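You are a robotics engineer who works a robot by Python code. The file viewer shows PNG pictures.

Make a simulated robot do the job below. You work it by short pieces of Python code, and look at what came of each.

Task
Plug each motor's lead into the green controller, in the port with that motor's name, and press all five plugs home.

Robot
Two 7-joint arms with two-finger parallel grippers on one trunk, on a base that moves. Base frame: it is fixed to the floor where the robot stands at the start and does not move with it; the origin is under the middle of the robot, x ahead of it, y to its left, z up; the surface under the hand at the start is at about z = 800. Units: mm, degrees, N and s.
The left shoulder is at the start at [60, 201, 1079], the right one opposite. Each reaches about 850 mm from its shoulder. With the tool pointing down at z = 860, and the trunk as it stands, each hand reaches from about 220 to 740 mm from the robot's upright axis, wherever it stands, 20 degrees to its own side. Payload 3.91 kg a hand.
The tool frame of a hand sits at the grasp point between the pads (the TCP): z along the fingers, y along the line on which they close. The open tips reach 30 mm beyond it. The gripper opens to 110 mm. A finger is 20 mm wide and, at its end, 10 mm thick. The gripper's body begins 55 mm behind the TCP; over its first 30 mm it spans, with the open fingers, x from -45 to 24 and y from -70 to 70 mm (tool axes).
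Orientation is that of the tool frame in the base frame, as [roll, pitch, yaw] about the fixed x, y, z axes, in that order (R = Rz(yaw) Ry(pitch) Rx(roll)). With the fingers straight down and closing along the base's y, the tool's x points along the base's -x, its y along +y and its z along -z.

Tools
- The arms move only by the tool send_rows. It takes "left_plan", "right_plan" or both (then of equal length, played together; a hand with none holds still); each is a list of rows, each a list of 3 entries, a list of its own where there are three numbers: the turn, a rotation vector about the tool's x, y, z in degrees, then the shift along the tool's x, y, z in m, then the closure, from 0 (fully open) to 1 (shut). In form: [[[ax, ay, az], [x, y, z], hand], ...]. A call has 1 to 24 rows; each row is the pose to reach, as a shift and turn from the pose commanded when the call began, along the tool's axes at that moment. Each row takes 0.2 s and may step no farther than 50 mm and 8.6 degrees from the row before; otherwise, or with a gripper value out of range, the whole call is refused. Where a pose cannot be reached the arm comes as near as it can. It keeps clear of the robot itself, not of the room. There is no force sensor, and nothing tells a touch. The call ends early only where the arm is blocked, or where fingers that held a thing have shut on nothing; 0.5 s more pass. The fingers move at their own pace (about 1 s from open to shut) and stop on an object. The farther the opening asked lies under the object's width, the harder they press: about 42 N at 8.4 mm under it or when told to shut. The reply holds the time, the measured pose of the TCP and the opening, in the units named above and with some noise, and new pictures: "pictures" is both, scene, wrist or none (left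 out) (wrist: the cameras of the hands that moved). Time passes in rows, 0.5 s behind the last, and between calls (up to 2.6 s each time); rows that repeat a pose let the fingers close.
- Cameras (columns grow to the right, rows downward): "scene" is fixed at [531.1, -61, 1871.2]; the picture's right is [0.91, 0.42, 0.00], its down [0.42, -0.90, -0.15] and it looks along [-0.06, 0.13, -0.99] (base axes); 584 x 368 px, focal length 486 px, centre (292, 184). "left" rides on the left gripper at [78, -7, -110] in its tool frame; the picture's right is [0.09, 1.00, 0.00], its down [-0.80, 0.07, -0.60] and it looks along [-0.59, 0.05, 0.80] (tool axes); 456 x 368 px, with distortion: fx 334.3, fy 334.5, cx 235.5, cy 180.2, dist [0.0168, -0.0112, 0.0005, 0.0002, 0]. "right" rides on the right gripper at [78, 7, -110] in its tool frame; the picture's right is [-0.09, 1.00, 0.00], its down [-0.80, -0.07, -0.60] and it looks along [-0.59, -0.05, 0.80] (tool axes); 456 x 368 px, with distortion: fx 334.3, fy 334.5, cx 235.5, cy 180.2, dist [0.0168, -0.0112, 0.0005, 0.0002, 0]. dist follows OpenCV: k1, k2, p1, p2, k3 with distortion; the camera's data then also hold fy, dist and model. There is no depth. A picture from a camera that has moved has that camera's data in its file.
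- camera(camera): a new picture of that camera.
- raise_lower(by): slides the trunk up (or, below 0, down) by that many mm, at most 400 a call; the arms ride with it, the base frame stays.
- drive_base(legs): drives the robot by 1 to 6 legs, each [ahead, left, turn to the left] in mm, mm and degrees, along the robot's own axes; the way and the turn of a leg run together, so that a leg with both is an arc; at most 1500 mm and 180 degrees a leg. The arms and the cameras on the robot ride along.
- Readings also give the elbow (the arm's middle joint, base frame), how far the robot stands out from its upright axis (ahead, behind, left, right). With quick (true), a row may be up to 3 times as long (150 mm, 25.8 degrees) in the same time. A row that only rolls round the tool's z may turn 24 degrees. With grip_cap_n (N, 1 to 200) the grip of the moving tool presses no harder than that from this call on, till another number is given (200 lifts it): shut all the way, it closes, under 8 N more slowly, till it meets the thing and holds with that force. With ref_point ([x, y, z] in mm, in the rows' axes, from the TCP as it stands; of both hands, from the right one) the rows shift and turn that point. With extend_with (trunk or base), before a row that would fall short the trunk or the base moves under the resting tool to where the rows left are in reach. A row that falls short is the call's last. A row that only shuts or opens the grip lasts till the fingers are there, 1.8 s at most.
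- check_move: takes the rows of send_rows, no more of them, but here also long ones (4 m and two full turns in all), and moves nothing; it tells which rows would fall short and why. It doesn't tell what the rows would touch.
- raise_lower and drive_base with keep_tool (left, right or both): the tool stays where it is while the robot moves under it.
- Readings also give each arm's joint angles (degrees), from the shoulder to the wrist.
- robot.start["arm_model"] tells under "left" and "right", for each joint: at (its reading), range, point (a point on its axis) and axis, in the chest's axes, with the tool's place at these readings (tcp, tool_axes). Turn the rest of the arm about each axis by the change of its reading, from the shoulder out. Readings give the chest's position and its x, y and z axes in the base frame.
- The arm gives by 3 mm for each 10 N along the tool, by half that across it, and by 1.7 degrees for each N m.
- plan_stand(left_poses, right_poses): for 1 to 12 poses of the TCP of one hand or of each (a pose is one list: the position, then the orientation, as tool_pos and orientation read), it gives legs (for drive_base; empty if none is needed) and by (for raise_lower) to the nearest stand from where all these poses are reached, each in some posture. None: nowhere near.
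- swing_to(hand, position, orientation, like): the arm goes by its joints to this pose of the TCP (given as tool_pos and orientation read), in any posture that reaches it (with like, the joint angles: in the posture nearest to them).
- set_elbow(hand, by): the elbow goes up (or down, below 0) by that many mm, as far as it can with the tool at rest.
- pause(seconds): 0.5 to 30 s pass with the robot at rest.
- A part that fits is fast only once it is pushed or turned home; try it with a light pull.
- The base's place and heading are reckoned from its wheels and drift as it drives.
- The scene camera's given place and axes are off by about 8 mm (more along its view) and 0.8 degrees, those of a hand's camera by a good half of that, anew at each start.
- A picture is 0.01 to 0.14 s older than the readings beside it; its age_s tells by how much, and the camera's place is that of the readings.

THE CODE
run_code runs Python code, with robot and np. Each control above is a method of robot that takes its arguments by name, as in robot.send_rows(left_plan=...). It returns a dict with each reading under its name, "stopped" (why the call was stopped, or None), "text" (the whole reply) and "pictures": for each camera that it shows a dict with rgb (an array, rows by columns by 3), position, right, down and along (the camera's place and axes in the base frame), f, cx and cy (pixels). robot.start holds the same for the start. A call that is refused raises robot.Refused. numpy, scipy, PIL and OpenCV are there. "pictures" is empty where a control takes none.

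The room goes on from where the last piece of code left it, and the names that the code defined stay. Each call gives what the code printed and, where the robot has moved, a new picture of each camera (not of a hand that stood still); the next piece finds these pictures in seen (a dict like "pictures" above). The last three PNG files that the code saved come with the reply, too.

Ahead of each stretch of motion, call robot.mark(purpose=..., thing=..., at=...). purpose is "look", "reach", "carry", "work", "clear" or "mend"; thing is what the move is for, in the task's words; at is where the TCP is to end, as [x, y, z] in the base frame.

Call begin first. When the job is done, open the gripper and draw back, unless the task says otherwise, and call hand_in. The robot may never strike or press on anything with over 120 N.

Request:
begin()

```text
The code runs in /workdir/runs/start0.
t: 0.0
left_tool_pos: [378.5, 304.0, 1099.9]
left_orientation: [-180.0, 0.0, -180.0]
left_finger_gap: 110.0
left_joint angles: [2.6, 3.2, -1.0, 103.5, -20.9, 73.1, 2.5]
left_elbow: [79.5, 317.2, 1392.3]
right_tool_pos: [394.3, -393.9, 1078.6]
right_orientation: [180.0, -0.1, -180.0]
right_finger_gap: 109.9
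right_joint angles: [15.8, 8.2, -2.9, 95.9, -19.7, 70.3, -12.9]
right_elbow: [106.2, -327.8, 1388.9]
trunk travel left (down, up): [-523.0, 67.0]
robot x, y, heading: [1.9, -2.3, 0.1]
stands out: [439.0, 287.0, 379.0, 464.0]
chest position: [1.3, -0.6, 1078.7]
chest axes: [[1.0, 0.0, -0.0013], [0.0, 1.0, 0.0002], [0.0013, -0.0002, 1.0]]
at 0 s; pictures: scene, right, left
```

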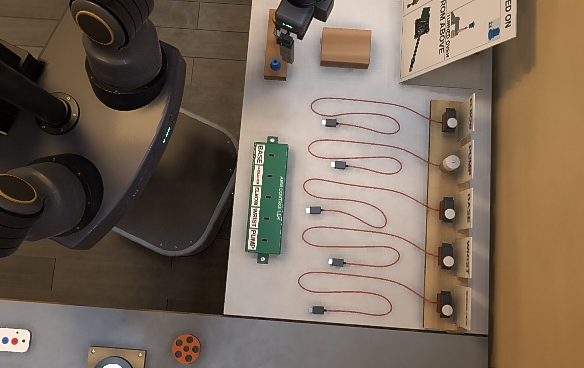

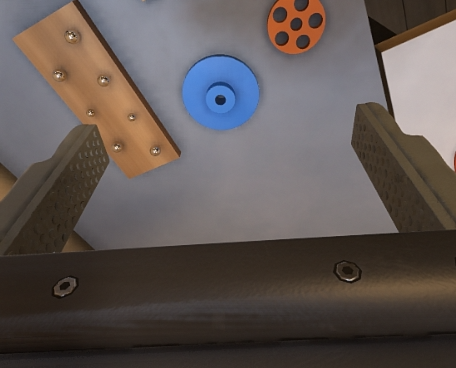

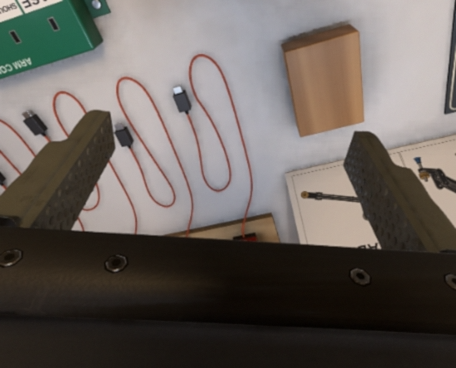

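```python
from PIL import Image
import cv2
S=robot.start
print(S.keys())
for k,v in S['pictures'].items():
    print(k,{a:(b if a!='rgb' else b.shape) for a,b in v.items()})
print(S['arm_model'])
def save(rgb,name,box=None,s=3):
    im=Image.fromarray(rgb)
    if box: im=im.crop(box)
    im=im.resize((int(im.width*s),int(im.height*s)),Image.LANCZOS); im.save(name)
save(S['pictures']['scene']['rgb'],'a.png',(220,0,540,340),4)
save(S['pictures']['left']['rgb'],'b.png',None,3)
```

```text
dict_keys(['stopped', 'text', 't', 'left_tool_pos', 'left_orientation', 'left_finger_gap', 'left_joint angles', 'left_elbow', 'right_tool_pos', 'right_orientation', 'right_finger_gap', 'right_joint angles', 'right_elbow', 'trunk travel left (down, up)', 'robot x, y, heading', 'stands out', 'chest position', 'chest axes', 'pictures', 'arm_model'])
scene {'position': array([ 531.1,  -61. , 1871.2]), 'right': array([0.9069, 0.4214, 0.    ]), 'down': array([ 0.4168, -0.897 , -0.1471]), 'along': array([-0.062 ,  0.1334, -0.9891]), 'f': 486.5, 'cx': 292.0, 'cy': 184.0, 'age_s': 0.104, 'rgb': (368, 584, 3)}
right {'position': array([ 318.3, -386.9, 1187.8]), 'right': array([ 8.750e-02,  9.961e-01, -9.000e-04]), 'down': array([ 0.8019, -0.0698,  0.5934]), 'along': array([ 0.5911, -0.0526, -0.8049]), 'f': 334.3, 'cx': 235.5, 'cy': 180.2, 'fy': 334.5, 'dist': array([ 0.0168, -0.0112,  0.0005,  0.0002,  0.    ]), 'model': 'radial', 'age_s': 0.032, 'rgb': (368, 456, 3)}
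left {'position': array([ 300.8,  296.2, 1208.2]), 'right': array([-0.0864,  0.9962,  0.0013]), 'down': array([0.8011, 0.0688, 0.5946]), 'along': array([ 0.5923,  0.0524, -0.804 ]), 'f': 334.3, 'cx': 235.5, 'cy': 180.2, 'fy': 334.5, 'dist': array([ 0.0168, -0.0112,  0.0005,  0.0002,  0.    ]), 'model': 'radial', 'age_s': 0.022, 'rgb': (368, 456, 3)}
{'left': {'at': [2.58, 3.21, -1.0, 103.46, -20.89, 73.13, 2.52], 'range': [[-129.0, 129.0], [-84.0, 118.0], [-147.0, 147.0], [2.0, 152.0], [-164.0, 164.0], [-115.0, 115.0], [-172.0, 172.0]], 'point': [[58.8, 146.4, -150.9], [58.6, 201.6, 0.3], [64.2, 236.5, 95.3], [77.1, 318.1, 317.0], [172.6, 314.0, 288.2], [375.6, 305.1, 226.9], [375.7, 305.0, 156.9]], 'axis': [[-0.0012, 0.3431, 0.9393], [-0.0445, 0.9384, -0.3428], [-0.0547, -0.3449, -0.9371], [-0.062, 0.9378, -0.3415], [-0.9565, 0.0419, 0.2888], [0.0438, 0.999, -0.0001], [-0.0015, 0.0002, 1.0]], 'slides': [False, False, False, False, False, False, False], 'tcp': [375.9, 305.0, 21.9], 'tool_axes': [[-1.0, -0.0001, -0.0015], [-0.0001, 1.0, -0.0002], [0.0015, -0.0002, -1.0]]}, 'right': {'at': [15.84, 8.2, -2.86, 95.93, -19.74, 70.34, -12.86], 'range': [[-129.0, 129.0], [-84.0, 118.0], [-147.0, 147.0], [2.0, 152.0], [-164.0, 164.0], [-115.0, 115.0], [-172.0, 172.0]], 'point': [[58.8, -146.1, -150.9], [58.6, -201.2, 0.3], [72.4, -239.3, 93.3], [104.6, -328.3, 310.2], [196.3, -349.2, 276.7], [391.2, -393.7, 205.6], [391.3, -393.7, 135.6]], 'axis': [[0.0012, 0.3428, -0.9394], [0.2726, 0.9037, 0.3301], [0.136, -0.3758, 0.9167], [0.3198, 0.8924, 0.3184], [0.9186, -0.2097, -0.335], [0.2226, 0.9749, 0.0001], [0.0016, -0.0002, -1.0]], 'slides': [False, False, False, False, False, False, False], 'tcp': [391.5, -393.7, 0.6], 'tool_axes': [[-1.0, 0.0, -0.0016], [0.0, 1.0, -0.0002], [0.0016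, -0.0002, -1.0]]}}
at 0 s; pictures: a.png, b.png
```

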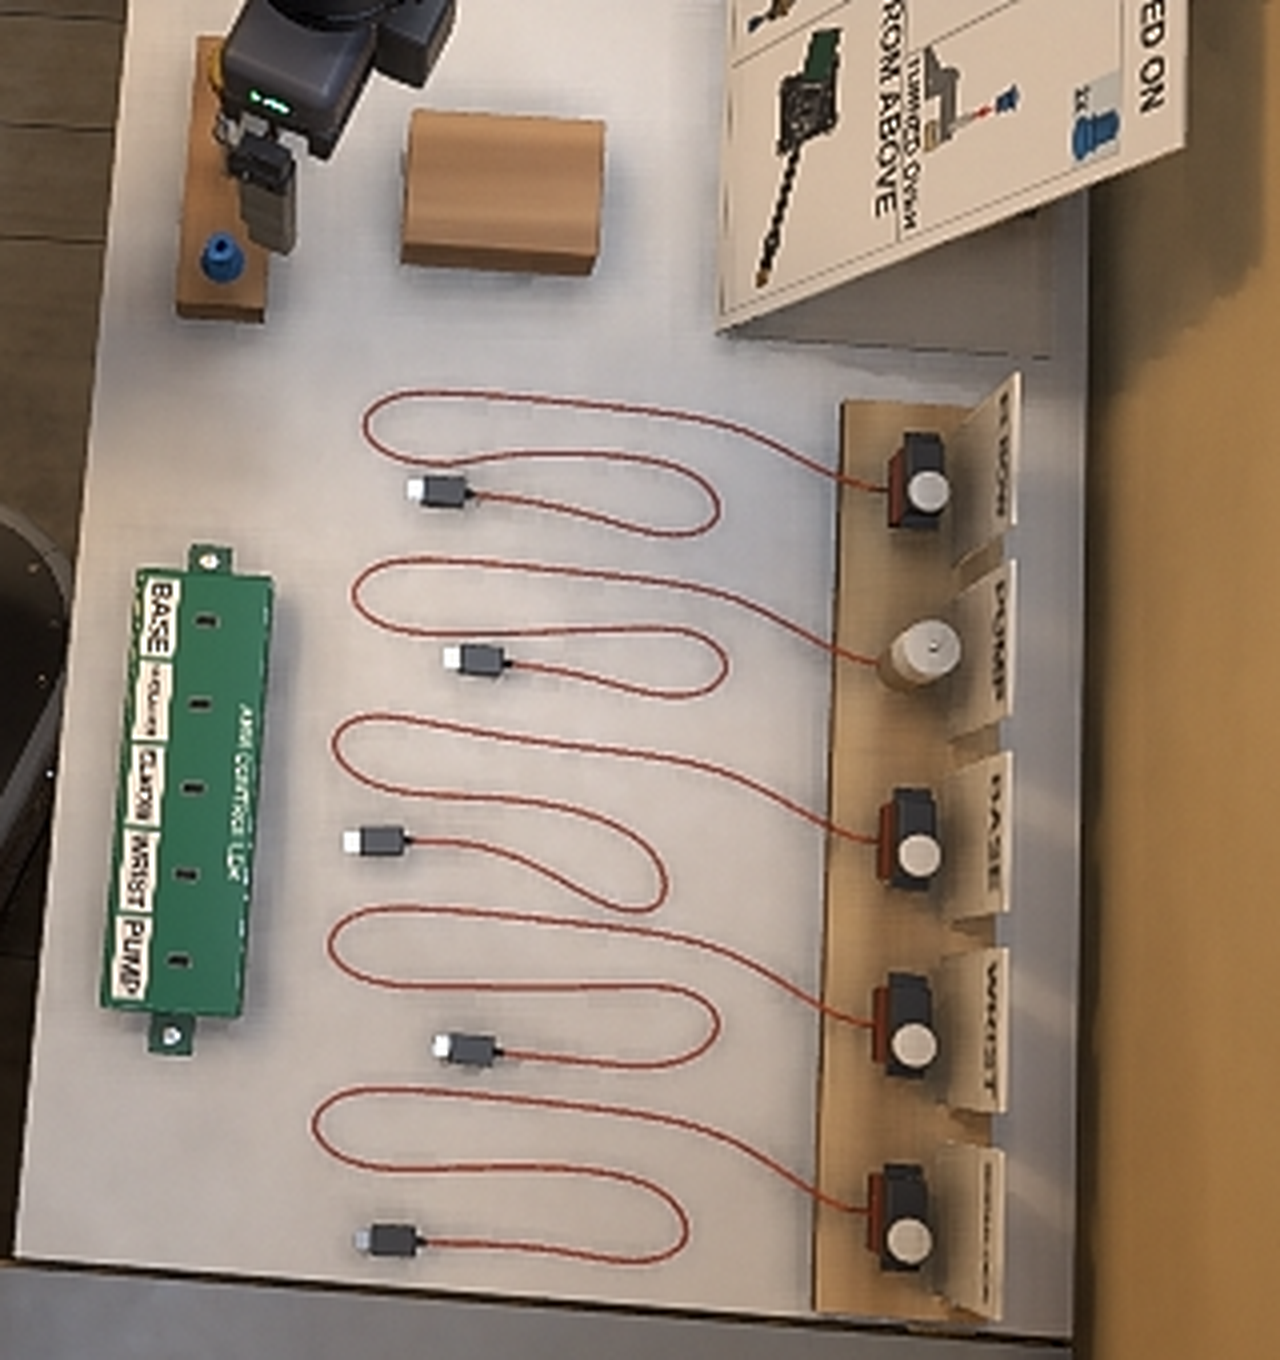

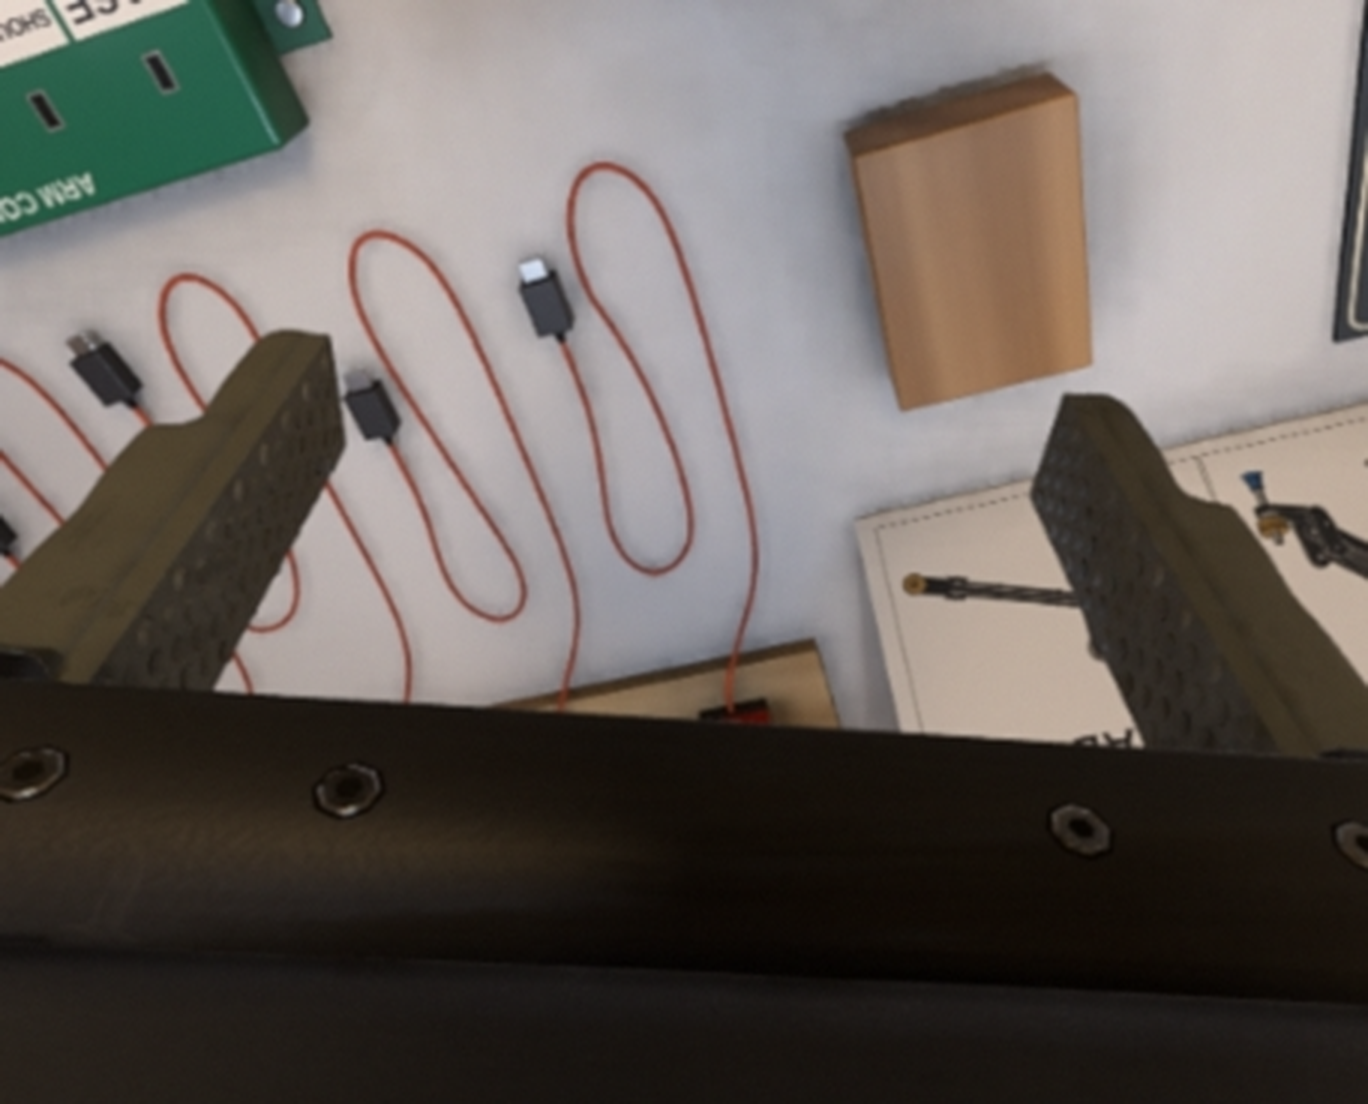

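```python
from scipy.spatial.transform import Rotation as Rot
def avg(cam,n=6):
    ps=[robot.camera(camera=cam) for _ in range(n)]
    P=dict(ps[-1]['pictures'][cam])
    P['rgb']=np.clip(np.mean([p['pictures'][cam]['rgb'].astype(float) for p in ps],0)+.5,0,255).astype(np.uint8)
    for k in ['position','right','down','along']:
        P[k]=np.mean([p['pictures'][cam][k] for p in ps],0)
    P['all']=ps
    return P
def ray(P,u,v):
    if 'dist' in P:
        K=np.array([[P['f'],0,P['cx']],[0,P['fy'],P['cy']],[0,0,1]])
        x,y=cv2.undistortPoints(np.array([[[u,v]]],float),K,np.array(P['dist']))[0,0]
    else: x,y=(u-P['cx'])/P['f'],(v-P['cy'])/P['f']
    d=x*np.array(P['right'])+y*np.array(P['down'])+np.array(P['along'])
    return np.array(P['position']),d/np.linalg.norm(d)
def onz(P,u,v,z):
    o,d=ray(P,u,v); return o+d*(z-o[2])/d[2]
def proj(P,X):
    X=np.atleast_2d(X)-np.array(P['position'])
    c=np.stack([X@P['right'],X@P['down'],X@P['along']],1)
    K=np.array([[P['f'],0,P['cx']],[0,P.get('fy',P['f']),P['cy']],[0,0,1]])
    return cv2.projectPoints(c,np.zeros(3),np.zeros(3),K,np.array(P.get('dist',np.zeros(5))))[0][:,0]
def tri(obs):
    A=np.zeros((3,3));b=np.zeros(3);rs=[]
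    for P,u,v in obs:
        o,d=ray(P,u,v);M=np.eye(3)-np.outer(d,d);A+=M;b+=M@o;rs.append((o,M))
    X=np.linalg.solve(A,b)
    return X,[np.linalg.norm(M@(X-o)) for o,M in rs]
np.set_printoptions(precision=2,suppress=True)
sc0=avg('scene',10); l0=avg('left',6)
print(sc0['all'][-1]['text'])
print(l0['all'][-1].keys())
for p in l0['all']: print(p['pictures']['left']['position'],p['pictures']['left']['along']*100)
im=Image.fromarray(sc0['rgb']).crop((425,85,490,335)).rotate(90,expand=True); im.resize((im.width*6,im.height*10),Image.LANCZOS).save('a.png')
im=Image.fromarray(sc0['rgb']).crop((235,110,360,325)).rotate(90,expand=True); im.resize((im.width*7,im.height*7),Image.LANCZOS).save('b.png')
save(l0['rgb'],'c.png',(0,0,220,160),6)
for n,a,b in [('port1',(271.4,155.3),(53.3,24)),('port2',(269.8,176),(15,37)),('plug1',(331,123),(182.5,102)),('plug2',(340.5,165.2),(124.5,137)),('plug3',(315.3,210.2),(36,124.5)),('screw',(272.3,140),(96.5,4))]:
    print(n,tri([(sc0,a[0]-.5,a[1]-.5),(l0,b[0]-.5,b[1]-.5)]))
```

```text
taken
dict_keys(['stopped', 'text', 'taken', 'pictures'])
[ 300.8  296.2 1208.2] [ 59.23   5.24 -80.4 ]
[ 300.8  296.2 1208.2] [ 59.23   5.24 -80.4 ]
[ 300.8  296.2 1208.2] [ 59.23   5.24 -80.4 ]
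[ 300.8  296.2 1208.2] [ 59.23   5.24 -80.4 ]
[ 300.8  296.2 1208.2] [ 59.23   5.24 -80.4 ]
[ 300.8  296.2 1208.2] [ 59.23   5.24 -80.4 ]
port1 (array([395.09, 116.69, 833.08]), [np.float64(2.5348262389638245), np.float64(2.5348262389638445)])
port2 (array([411.46,  73.88, 833.57]), [np.float64(2.5690307754730677), np.float64(2.5690307754730237)])
plug1 (array([482.16, 245.27, 802.78]), [np.float64(2.670175545326805), np.float64(2.670175545326887)])
plug2 (array([540.9 , 165.58, 802.28]), [np.float64(3.0903385927353697), np.float64(3.090338592735389)])
plug3 (array([531.46,  50.46, 803.23]), [np.float64(2.9773537473045444), np.float64(2.9773537473045915)])
screw (array([377.98, 153.99, 804.51]), [np.float64(2.8723451969212883), np.float64(2.8723451969212537)])
at 0 s; pictures: a.png, b.png, c.png
```

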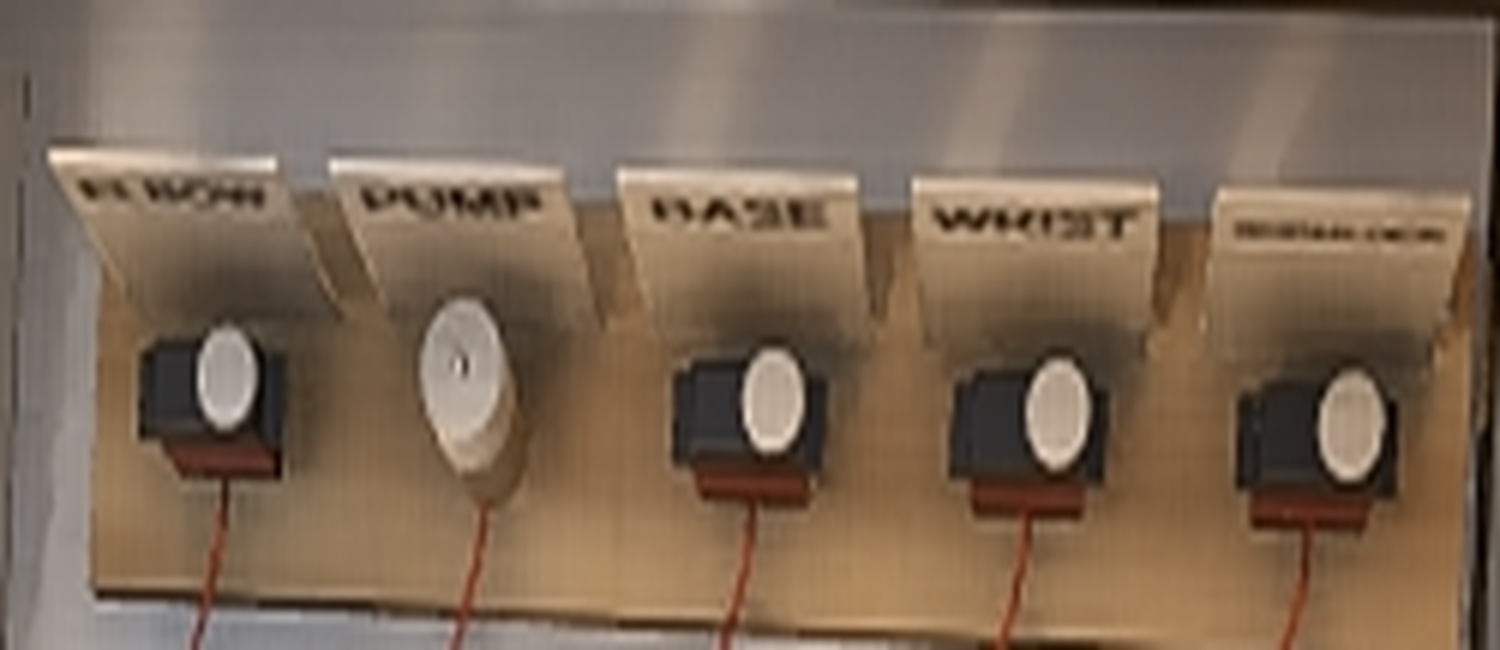

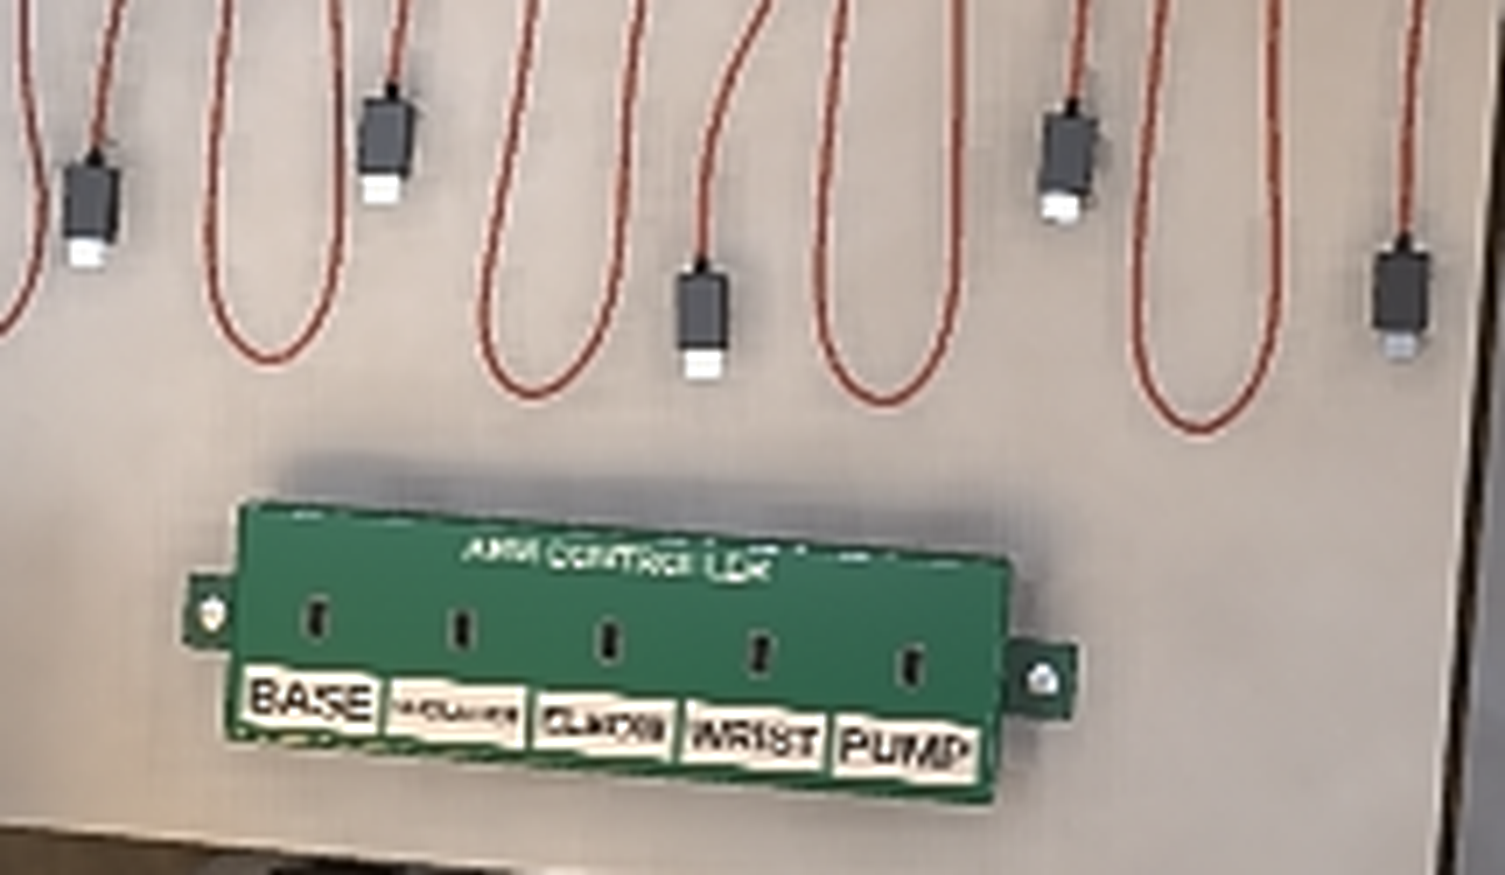

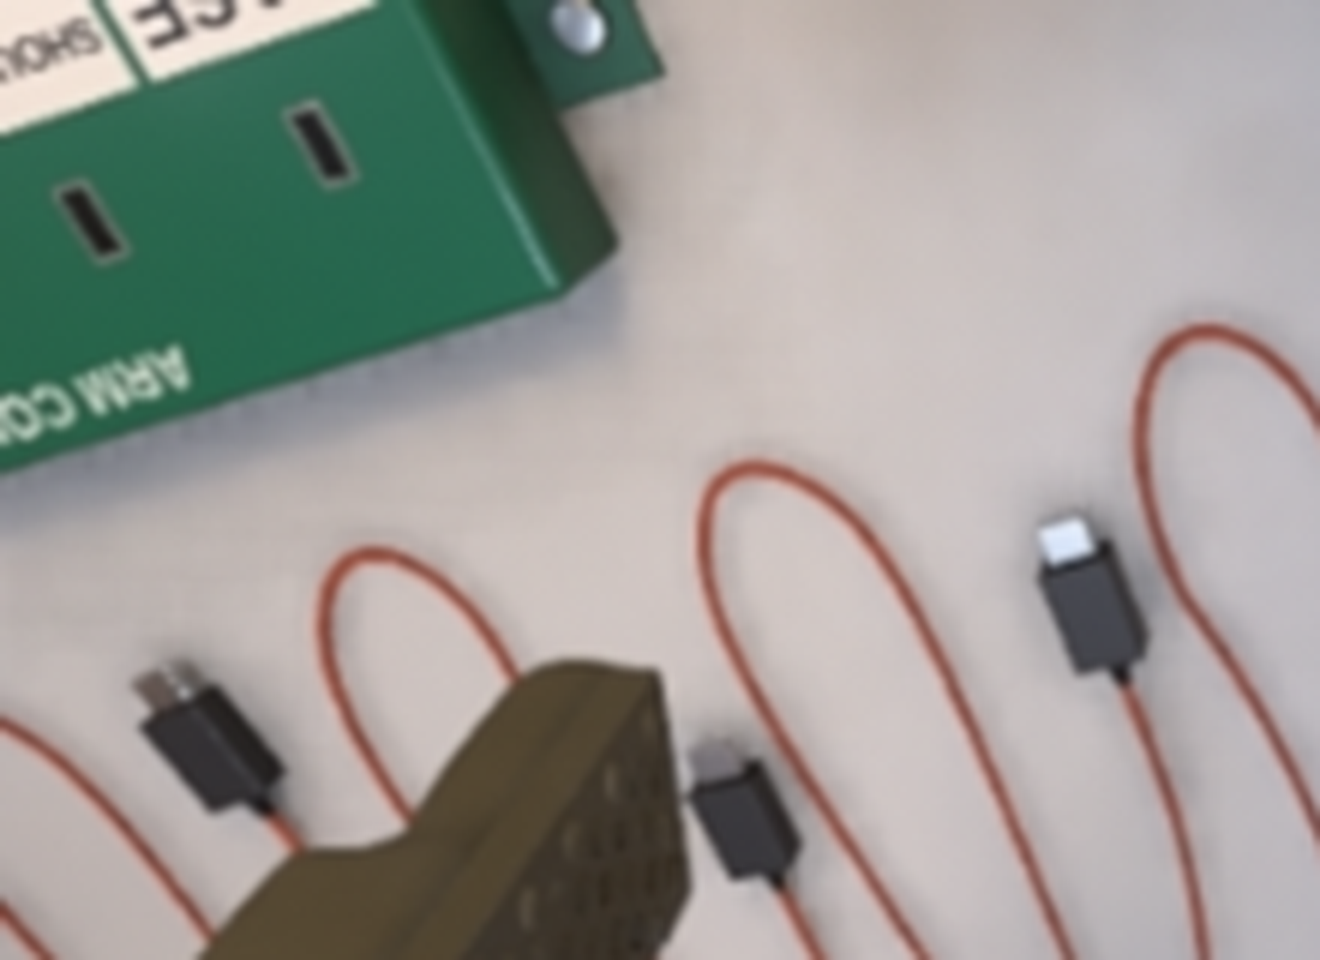

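```python
g=(255*(sc0['rgb']/255.)**0.55).astype(np.uint8); save(g,'a.png',None,2.6)
plug_px={'ELBOW':(331,123),'PUMP':(340.5,165.2),'BASE':(315.3,210.2),'WRIST':(338,262.3),'SHOULDER':(318.3,310)}
port_px={'BASE':(271.4,155.3),'SHOULDER':(269.8,176),'ELBOW':(268.2,197),'WRIST':(266.5,218.5),'PUMP':(264.7,240.2)}
plugs={k:onz(sc0,a-.5,b-.5,806) for k,(a,b) in plug_px.items()}
ports={k:onz(sc0,a-.5,b-.5,834) for k,(a,b) in port_px.items()}
d=ports['BASE']-ports['PUMP']; hd=np.degrees(np.arctan2(d[1],d[0]))-90; print(hd,np.linalg.norm(d)/4)
U=np.array([np.cos(np.radians(hd)),np.sin(np.radians(hd)),0]);V=np.array([-U[1],U[0],0]);Z=np.array([0,0,1.])
uv=lambda p:np.array([p@U,p@V,p[2]])
for k in plugs: print(k,plugs[k],uv(plugs[k]),ports[k],uv(ports[k]))
for n,p,z in [('edge',(240,130),800),('edge',(225,312),800),('side table',(100,305),800),('side table',(0,298),800),('base corner',(205,255),300),('base side',(115,232),300),('base front',(236,150),300),('base left',(185,110),300)]:
    X=onz(sc0,*p,z);print(n,X,uv(X))
def Rtool(yaw,tilt):
    # yaw: heading of tool's -x (deg); tilt>0: fingers lean ahead along that heading
    return Rot.from_euler('z',yaw,degrees=True)*Rot.from_euler('y',-tilt,degrees=True)*Rot.from_matrix(np.diag([-1.,1,-1]))
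def pose6(p,R): return [float(a) for a in list(p)+list(R.as_euler('xyz',degrees=True))]
poses=[]
for k in plugs:
    R=Rtool(hd+2,-45); poses.append(pose6(plugs[k]+18*U+24*Z,R))
    R=Rtool(hd+90,45); poses.append(pose6(ports[k]-25*V+32*Z,R))
print(Rtool(hd,-45).as_matrix(),Rtool(hd+90,45).as_matrix())
print(robot.plan_stand(right_poses=poses)['text'])
```

```text
20.862258945184394 46.002784373078526
ELBOW [483.99 246.48 806.  ] [540.04  57.96 806.  ] [430.2   32.29 834.  ] [ 413.49 -123.03  834.  ]
PUMP [542.96 167.11 806.  ] [566.87 -37.21 806.  ] [462.94 -54.17 834.  ] [ 413.3  -215.49  834.  ]
BASE [533.79  52.01 806.  ] [ 517.32 -141.49  806.  ] [397.41 117.77 834.  ] [413.3  -31.47 834.  ]
WRIST [625.22 -30.11 806.  ] [ 573.5  -250.79  806.  ] [446.68 -10.99 834.  ] [ 413.49 -169.34  834.  ]
SHOULDER [ 628.19 -139.46  806.  ] [ 537.34 -354.03  806.  ] [413.77  75.06 834.  ] [413.37 -77.22 834.  ]
edge [305.14 145.94 800.  ] [337.11  27.7  800.  ]
edge [ 450.6  -228.42  800.  ] [ 339.72 -373.92  800.  ]
side table [ 200.82 -328.37  800.  ] [  70.71 -378.35  800.  ]
side table [  -1.23 -406.06  800.  ] [-145.76 -379.    800.  ]
base corner [ 277.13 -174.29  300.  ] [ 196.89 -261.56  300.  ]
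base side [ -18.14 -230.73  300.  ] [ -99.12 -209.15  300.  ]
base front [217.25 175.9  300.  ] [265.65  87.   300.  ]
base left [  3.11 226.93 300.  ] [ 83.72 210.95 300.  ]
[[-0.66 -0.36 -0.66]
 [-0.25  0.93 -0.25]
 [ 0.71  0.   -0.71]] [[ 0.25 -0.93 -0.25]
 [-0.66 -0.36  0.66]
 [-0.71 -0.   -0.71]]
legs: [[225.0, 150.0, 0.0]]
by: -200.0
at 0 s; pictures: scene, a.png
```

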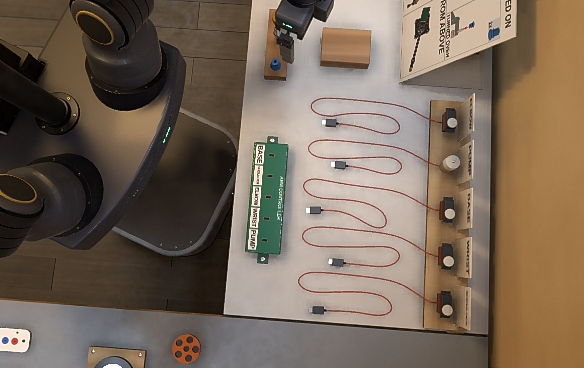

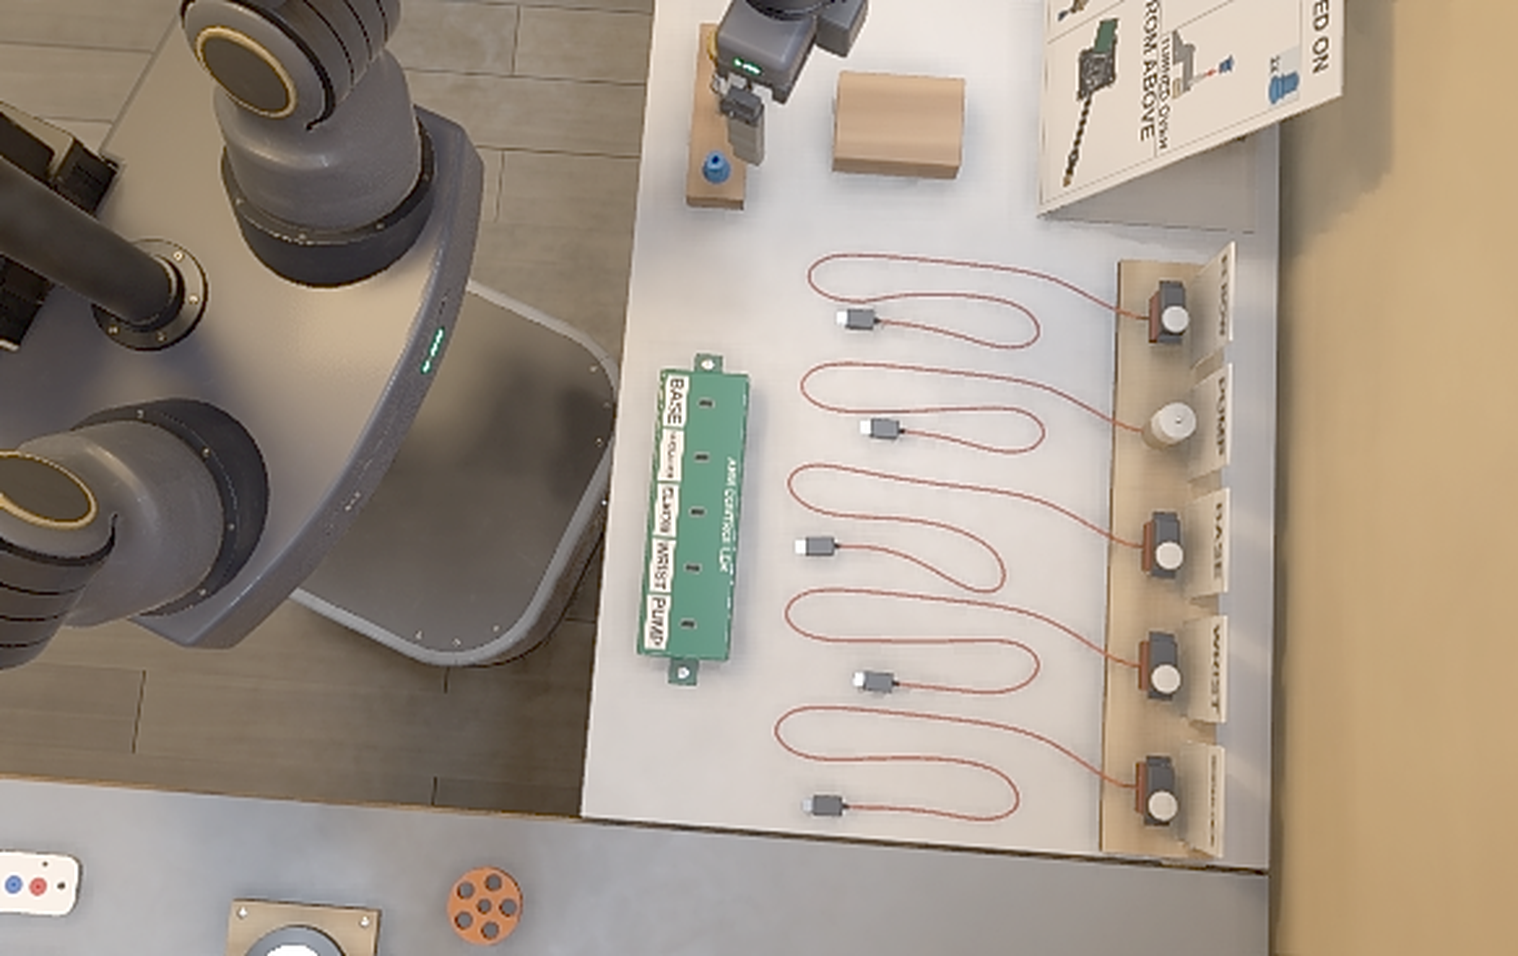

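```python
from scipy.optimize import least_squares
AM=S['arm_model']
def rod(a,t):
    K=np.array([[0,-a[2],a[1]],[a[2],0,-a[0]],[-a[1],a[0],0]]);return np.eye(3)+np.sin(t)*K+(1-np.cos(t))*K@K
AMn={h:dict(at=np.array(m['at']),pt=np.array(m['point']),ax=np.array(m['axis'])/np.linalg.norm(m['axis'],axis=1)[:,None],tcp=np.array(m['tcp']),R=np.array(m['tool_axes']).T,rg=np.array(m['range'])) for h,m in AM.items()}
def fk(h,q):
    m=AMn[h];R=np.eye(3);t=np.zeros(3);pts=[]
    for i in range(7):
        pts.append(R@m['pt'][i]+t)
        Ri=rod(m['ax'][i],np.radians(q[i]-m['at'][i]))
        t=R@(m['pt'][i]-Ri@m['pt'][i])+t;R=R@Ri
    return R@m['tcp']+t,R@m['R'],np.array(pts)
def ik(h,p,R,chest,head,q0):
    Rc=Rot.from_euler('z',head,degrees=True).as_matrix();pc=Rc.T@(p-chest);Rt=Rc.T@R.as_matrix();rg=AMn[h]['rg'];mid=rg.mean(1);hw=(rg[:,1]-rg[:,0])/2
    def f(q):
        a,b,_=fk(h,q)
        return np.r_[a-pc,200*(b-Rt).ravel(),2*((q-mid)/hw)**3,0.003*(q-q0)]
    s=least_squares(f,np.clip(q0,rg[:,0]+1,rg[:,1]-1),bounds=(rg[:,0],rg[:,1]),max_nfev=80)
    return s.x,np.linalg.norm(s.fun[:12]),(Rc@fk(h,s.x)[2].T).T+chest
np.set_printoptions(precision=1,suppress=True,linewidth=160)
for (bu,bv,rel,cz) in [(40,0,0,1079),(0,0,25,1079),(0,-30,35,1079),(0,-30,35,1000),(50,-30,30,1079)]:
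    ch=bu*U+bv*V+cz*Z;print('stand',bu,bv,rel,cz)
    q=np.array(S['right_joint angles'])
    for k in ['BASE','SHOULDER','ELBOW','WRIST','PUMP']:
        q,e,pts=ik('right',plugs[k]+18*U+24*Z,Rtool(hd+2,-45),ch,hd+rel,q);s1=f'{k:9s}{q} e={e:.1f}'
        q,e,pts=ik('right',ports[k]-25*V+32*Z,Rtool(hd+90,45),ch,hd+rel,q);print(s1,q,f'e={e:.1f}',uv(pts[3]))
```

```text
stand 40 0 0 1079
BASE     [ -7.5  79.4 -12.8  47.8  -3.2  99.9   6.8] e=0.0 [ 41.6  57.9  45.4 120.8 -37.9  20.9 -64.6] e=0.0 [ 312.8 -441.3 1183.3]
SHOULDER [ 10.   81.5 -26.   29.9  -6.2 108.2 -16.8] e=0.1 [ 51.   56.6  48.7 120.1 -34.2  27.3 -74. ] e=0.0 [ 276.  -471.2 1179.2]
ELBOW    [-19.4 101.   -1.   10.8  -0.1 115.   25.6] e=17.7 [ 60.3  56.4  52.8 118.1 -33.4  34.8 -80.4] e=0.0 [ 238.  -495.3 1171.1]
WRIST    [  3.1  89.2 -25.   18.8  -0.1 115.   -7.2] e=5.7 [ 66.4  54.4  53.3 114.9 -28.1  41.  -90.2] e=0.0 [ 208.8 -505.2 1178. ]
PUMP     [-12.2  96.3  -8.5  15.2  -0.1 115.   15.7] e=15.1 [ 71.9  53.7  54.5 110.5 -26.   48.  -97. ] e=0.0 [ 183.2 -513.1 1178.6]
stand 0 0 25 1079
BASE     [ 16.2  63.6 -17.6  63.7  -2.1  90.9   1.7] e=0.0 [ 78.8  46.8  51.7 127.8 -22.   19.2 -85.7] e=0.0 [ 310.9 -415.3 1213.8]
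SHOULDER [ 34.5  67.3 -29.   44.   -4.3  99.1 -22.4] e=0.0 [  86.7   44.    51.9  125.7  -12.3   26.1 -100.7] e=0.0 [ 278.6 -427.3 1227.2]
ELBOW    [  6.1  79.9  -2.3  37.7  -1.6 102.9  23.4] e=0.0 [  92.4   41.2   50.2  122.3   -5.4   33.5 -112.7] e=0.0 [ 254.7 -430.2 1241.9]
WRIST    [ 27.5  71.4 -23.   38.6  -3.3 104.4 -11.1] e=0.0 [  94.4   37.8   44.7  117.7    1.9   41.1 -124.4] e=0.0 [ 244.3 -423.5 1259.2]
PUMP     [ 12.7  76.6  -9.1  38.6  -1.8 104.4  12.7] e=0.0 [  95.4   36.1   39.3  112.1    5.3   48.8 -132.1] e=0.0 [ 239.3 -419.5 1267.7]
stand 0 -30 35 1079
BASE     [ 24.5  57.5 -17.1  71.5  -1.6  86.2   2. ] e=0.0 [ 91.   44.1  53.6 132.6 -15.8  14.6 -92. ] e=0.0 [ 334.6 -412.9 1226.4]
SHOULDER [ 42.5  60.7 -28.7  54.4  -3.6  93.  -22.7] e=0.0 [  99.    40.6   52.6  130.5   -2.2   22.4 -111.5] e=0.0 [ 302.9 -420.4 1245.8]
ELBOW    [14.6 72.3 -1.4 48.2 -1.1 96.7 24.6] e=0.0 [ 102.4   35.9   46.9  127.     9.1   31.1 -128. ] e=0.0 [ 286.6 -411.7 1270.1]
WRIST    [ 35.   63.9 -23.1  50.3  -2.2  97.8 -11.2] e=0.0 [ 100.7   31.5   36.2  122.3   17.6   40.6 -141.3] e=0.0 [ 286.7 -394.6 1290.6]
PUMP     [20.6 68.8 -9.  49.6 -0.8 98.1 13.3] e=0.0 [  99.5   30.1   27.7  116.5   19.6   49.2 -147.9] e=0.0 [ 287.9 -388.3 1296.6]
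stand 0 -30 35 1000
BASE     [ 19.8  48.3 -20.3  74.4  -0.9  93.3   1.8] e=0.0 [  85.9   17.7   49.5  134.3   33.1   30.1 -126.6] e=0.0 [ 287.8 -326.4 1267.8]
SHOULDER [ 36.7  53.  -36.3  57.8  -1.6  98.7 -26.7] e=0.0 [  76.2   11.9   26.7  132.2   38.8   42.3 -139.9] e=0.0 [ 278.4 -296.9 1287.8]
ELBOW    [ 11.7  63.4  -2.1  51.8   0.8 102.1  26.4] e=0.0 [  75.8   11.    16.3  128.6   36.    50.6 -144.9] e=0.0 [ 275.1 -293.7 1290.6]
WRIST    [ 29.8  55.7 -29.1  53.9  -0.3 103.5 -13.8] e=0.0 [  77.7   11.7    9.6  123.8   32.8   57.7 -148.7] e=0.0 [ 276.5 -297.7 1288.2]
PUMP     [ 17.3  59.9 -10.5  53.2   0.6 103.8  14.2] e=0.0 [  81.8   13.6    6.7  117.9   29.6   64.  -151.5] e=0.0 [ 279.6 -307.8 1282. ]
stand 50 -30 30 1079
BASE     [ 17.6  55.6 -16.5  81.8  -2.   79.8   4.7] e=0.0 [ 19.3  33.9 -23.5 139.9 -94.1 -41.7  -5.3] e=0.0 [ 432.5 -220.  1321.8]
SHOULDER [  17.5   82.6  -86.1   68.2 -136.7  -96.2  127.9] e=0.0 [  11.6   38.   -45.3  138.  -101.1  -56.4   -6.5] e=0.0 [ 442.8 -186.6 1315.6]
ELBOW    [ 7.9 70.1 -0.3 59.4 -0.8 89.5 27.4] e=0.0 [ 103.8   38.3   51.2  134.6   -1.1   25.3 -120.7] e=0.0 [ 299.1 -444.4 1258.6]
WRIST    [ 27.1  59.8 -23.5  64.6  -3.1  89.7  -9.2] e=0.0 [ 104.1   32.6   42.1  129.8   10.9   35.  -138.3] e=0.0 [ 294.7 -425.5 1286.2]
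PUMP     [13.8 65.8 -7.8 62.1 -1.1 90.6 16.1] e=0.0 [ 102.2   29.6   32.3  123.9   15.5   44.3 -148. ] e=0.0 [ 297.8 -412.7 1299.5]
at 0 s; pictures: none, as the robot has not moved
```

```python
r0=avg('right',6)
robot.mark(purpose='reach',thing="BASE motor's plug",at=[557,10,1078])
r=robot.drive_base(legs=[[0,0,46]]);print(r['text'])
views={}
views['a0']=avg('right',6)
print({k:views['a0'][k] for k in ['position','right','down','along']})
save(views['a0']['rgb'],'a.png',None,3)
```

```text
t: 2.5
left_tool_pos: [48.8, 482.1, 1100.4]
left_orientation: [179.9, -0.2, -134.6]
left_finger_gap: 110.0
left_joint angles: [2.6, 3.2, -1.0, 103.5, -20.9, 73.2, 2.6]
left_elbow: [-168.6, 281.3, 1390.8]
right_tool_pos: [557.5, 3.5, 1077.9]
right_orientation: [180.0, -0.1, -134.6]
right_finger_gap: 109.9
right_joint angles: [15.8, 8.2, -2.8, 95.9, -19.8, 70.5, -12.8]
right_elbow: [311.2, -155.0, 1388.7]
trunk travel left (down, up): [-523.0, 67.0]
robot x, y, heading: [-0.9, 1.7, 45.7]
stands out: [439.0, 287.0, 379.0, 464.0]
chest position: [2.5, 0.6, 1078.4]
chest axes: [[0.7019, 0.7122, -0.0013], [-0.7122, 0.7019, 0.0002], [0.001, 0.0008, 1.0]]
{'position': array([ 499. ,  -46.2, 1187.8]), 'right': array([-0.6,  0.8, -0. ]), 'down': array([0.6, 0.5, 0.6]), 'along': array([ 0.5,  0.4, -0.8])}
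at 3 s; pictures: scene, right, left, a.png
```

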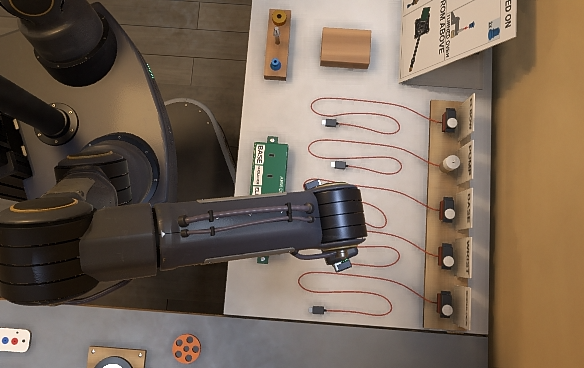

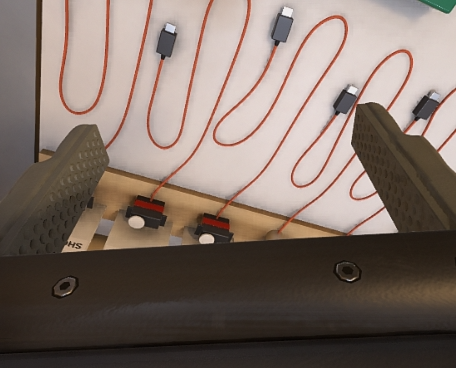

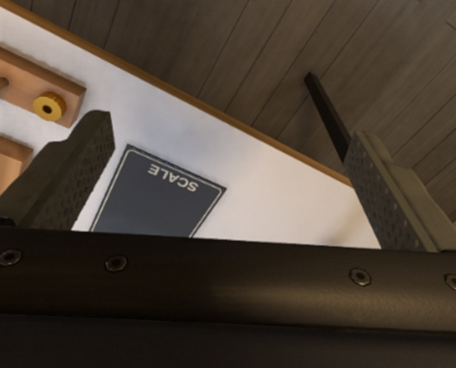

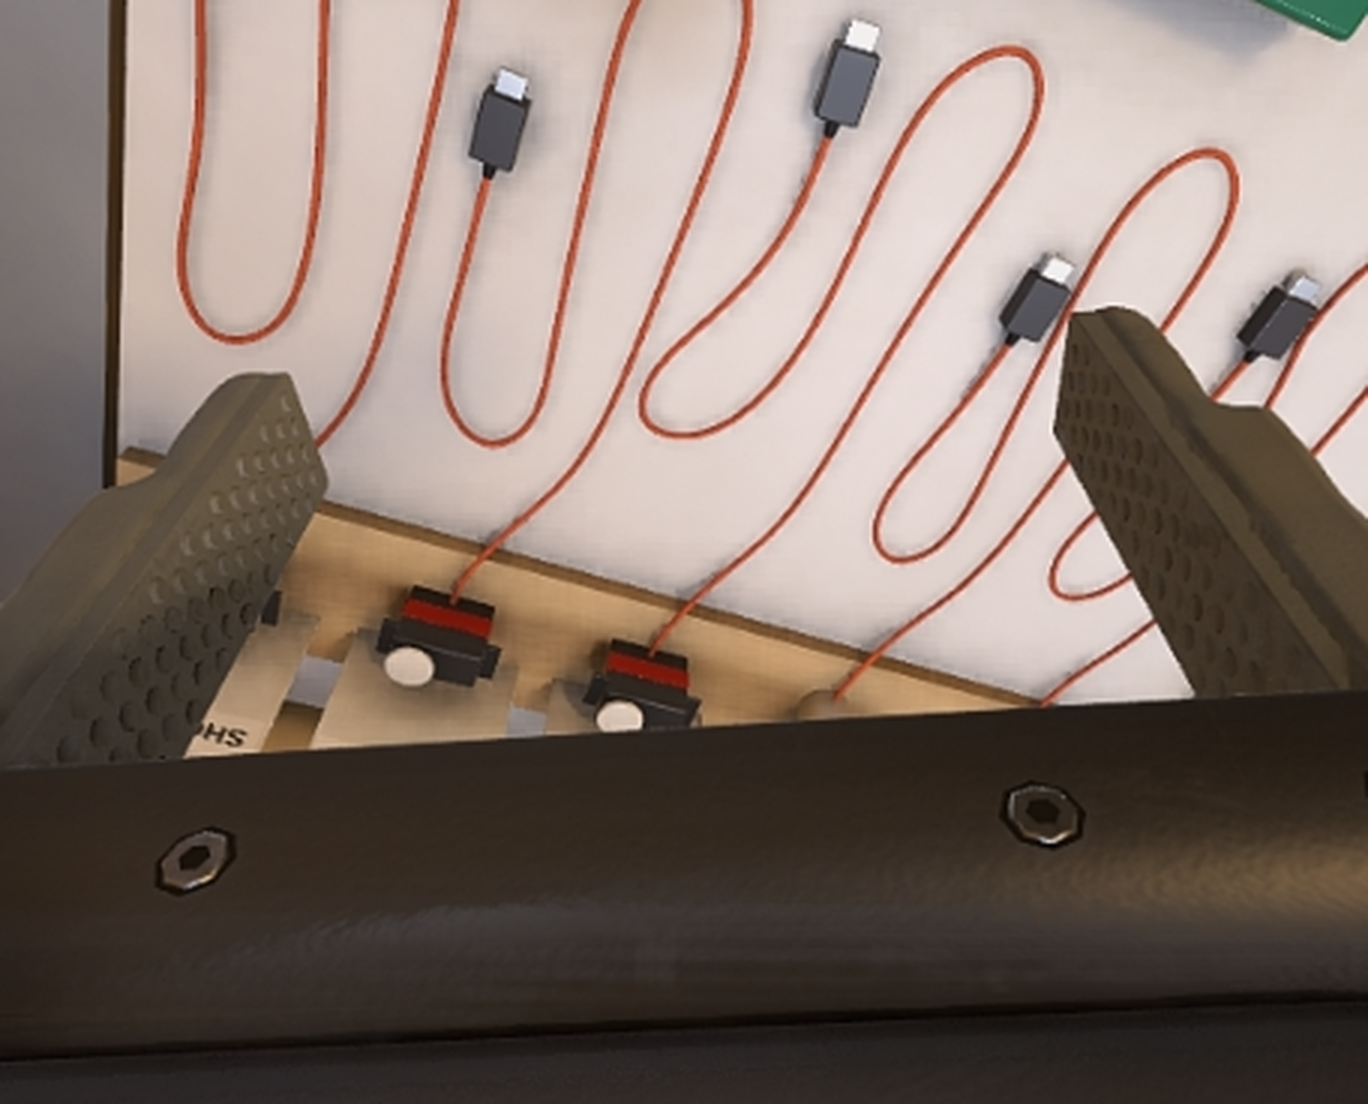

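```python
np.set_printoptions(precision=2,suppress=True,linewidth=170)
from scipy.spatial.transform import Slerp
from scipy.interpolate import PchipInterpolator
def Rcam(P):
    return Rot.from_matrix(np.stack([P['right'],P['down'],P['along']],1))
def fkw(r,h='right'):
    a,b,_=fk(h,np.array(r[h+'_joint angles']));C=np.array(r['chest axes']).T
    return C@a+np.array(r['chest position']),Rot.from_matrix(C@b)
p,R=fkw(r);print(p,R.as_euler('xyz',degrees=True))
print(R.inv().apply(views['a0']['position']-p),(R.inv()*Rcam(views['a0'])).as_matrix()*100)
p_,R_=fkw(S);print(R_.inv().apply(r0['position']-p_),(R_.inv()*Rcam(r0)).as_matrix()*100)
cmd=dict(p=(p+np.array(r['right_tool_pos']))/2,R=Rtool(45.42,0.08),g=0.0)
log=[]
def gap2c(gap): return float(np.clip(1-gap/110.,0,1))
def rows_for(seq):
    Ri=cmd['R'].inv()
    return [[[float(a) for a in (Ri*R).as_rotvec(degrees=True)],[float(a) for a in Ri.apply(p-cmd['p'])/1000],float(g)] for p,R,g in seq]
def path(wps,n,ts=None,ease=True):
    # wps: list of (p,R,g) after the current pose
    W=[(cmd['p'],cmd['R'],cmd['g'])]+list(wps)
    if ts is None:
        d=[max(np.linalg.norm(b[0]-a[0])/40,np.degrees((a[1].inv()*b[1]).magnitude())/7,1e-3) for a,b in zip(W,W[1:])]
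        ts=np.r_[0,np.cumsum(d)]/np.sum(d)
    ts=np.array(ts,float);ts[-1]=1
    fp=PchipInterpolator(ts,np.array([np.r_[uv(w[0]),w[2]] for w in W]));fr=Slerp(ts,Rot.concatenate([w[1] for w in W]))
    t=np.arange(1,n+1)/n
    if ease: t=t-0.5*np.sin(2*np.pi*t)/(2*np.pi)
    t=np.clip(t,0,1)
    return [(W3(*fp(s)[:3]),fr(s),float(np.clip(fp(s)[3],0,1))) for s in t]
def W3(u,v,z): return u*U+v*V+z*Z
def send(seq,**kw):
    r=robot.send_rows(right_plan=rows_for(seq),**kw)
    cmd.update(p=seq[-1][0].copy(),R=seq[-1][1],g=seq[-1][2])
    log.append((dict(cmd),r))
    pm=np.array(r['right_tool_pos']);Rm=Rot.from_euler('xyz',r['right_orientation'],degrees=True)
    print('stopped',r['stopped'],'t',r['t'],'cmd',uv(cmd['p']),'read-cmd',uv(pm-cmd['p']),'fk-cmd',uv(fkw(r)[0]-cmd['p']),'rot',uv((Rm*cmd['R'].inv()).as_rotvec(degrees=True)),'gap',r['right_finger_gap'],'q',r['right_joint angles'],'chest',r['chest position'])
    return r
def grab(name,n=6):
    P=avg('right',n);P.pop('all');P['cmd']=dict(cmd);P['r']=log[-1][1] if log else None;views[name]=P
    print(name,'cam in cmd tool',cmd['R'].inv().apply(P['position']-cmd['p']),(cmd['R'].inv()*Rcam(P)).as_rotvec(degrees=True))
    return P
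views['a0']['cmd']=dict(cmd);views['a0']['r']=r
print(uv(onz(views['a0'],282,29,806)),uv(onz(views['a0'],287.5,7,806)),uv(onz(views['a0'],277,43,806)))
Rg=Rtool(hd+4,-45)
seq=path([(W3(535,-142,975),Rg,gap2c(40))],10)
print(robot.check_move(right_plan=rows_for(seq))['text'])
robot.mark(purpose='reach',thing="BASE motor's plug",at=list(W3(535,-142,830)))
r=send(seq);P=grab('a1');save(P['rgb'],'a.png',None,3)
```

```text
[ 557.31    3.23 1078.74] [-179.98   -0.09 -134.54]
[  76.3     6.85 -108.95] [[ -8.94 -80.15 -59.13]
 [ 99.6   -7.19  -5.31]
 [  0.01 -59.37  80.47]]
[  74.63    7.44 -109.05] [[ -8.78 -80.28 -58.98]
 [ 99.61  -7.    -5.3 ]
 [  0.13 -59.22  80.58]]
[ 510.39 -147.36  806.  ] [ 489.4  -150.67  806.  ] [ 525.12 -146.66  806.  ]
every row is in reach
stopped None t 5.7 cmd [ 535. -142.  975.] read-cmd [-0.59  1.26 -0.8 ] fk-cmd [-0.75 -1.14  0.52] rot [0.07 0.01 0.07] gap 40.1 q [15.5, 46.5, -6.7, 67.3, -10.2, 105.1, 7.2] chest [3.0, 1.1, 1078.4]
a1 cam in cmd tool [  77.42    5.66 -109.82] [-27.62 -29.95  91.55]
at 6 s; pictures: scene, right, a.png
```

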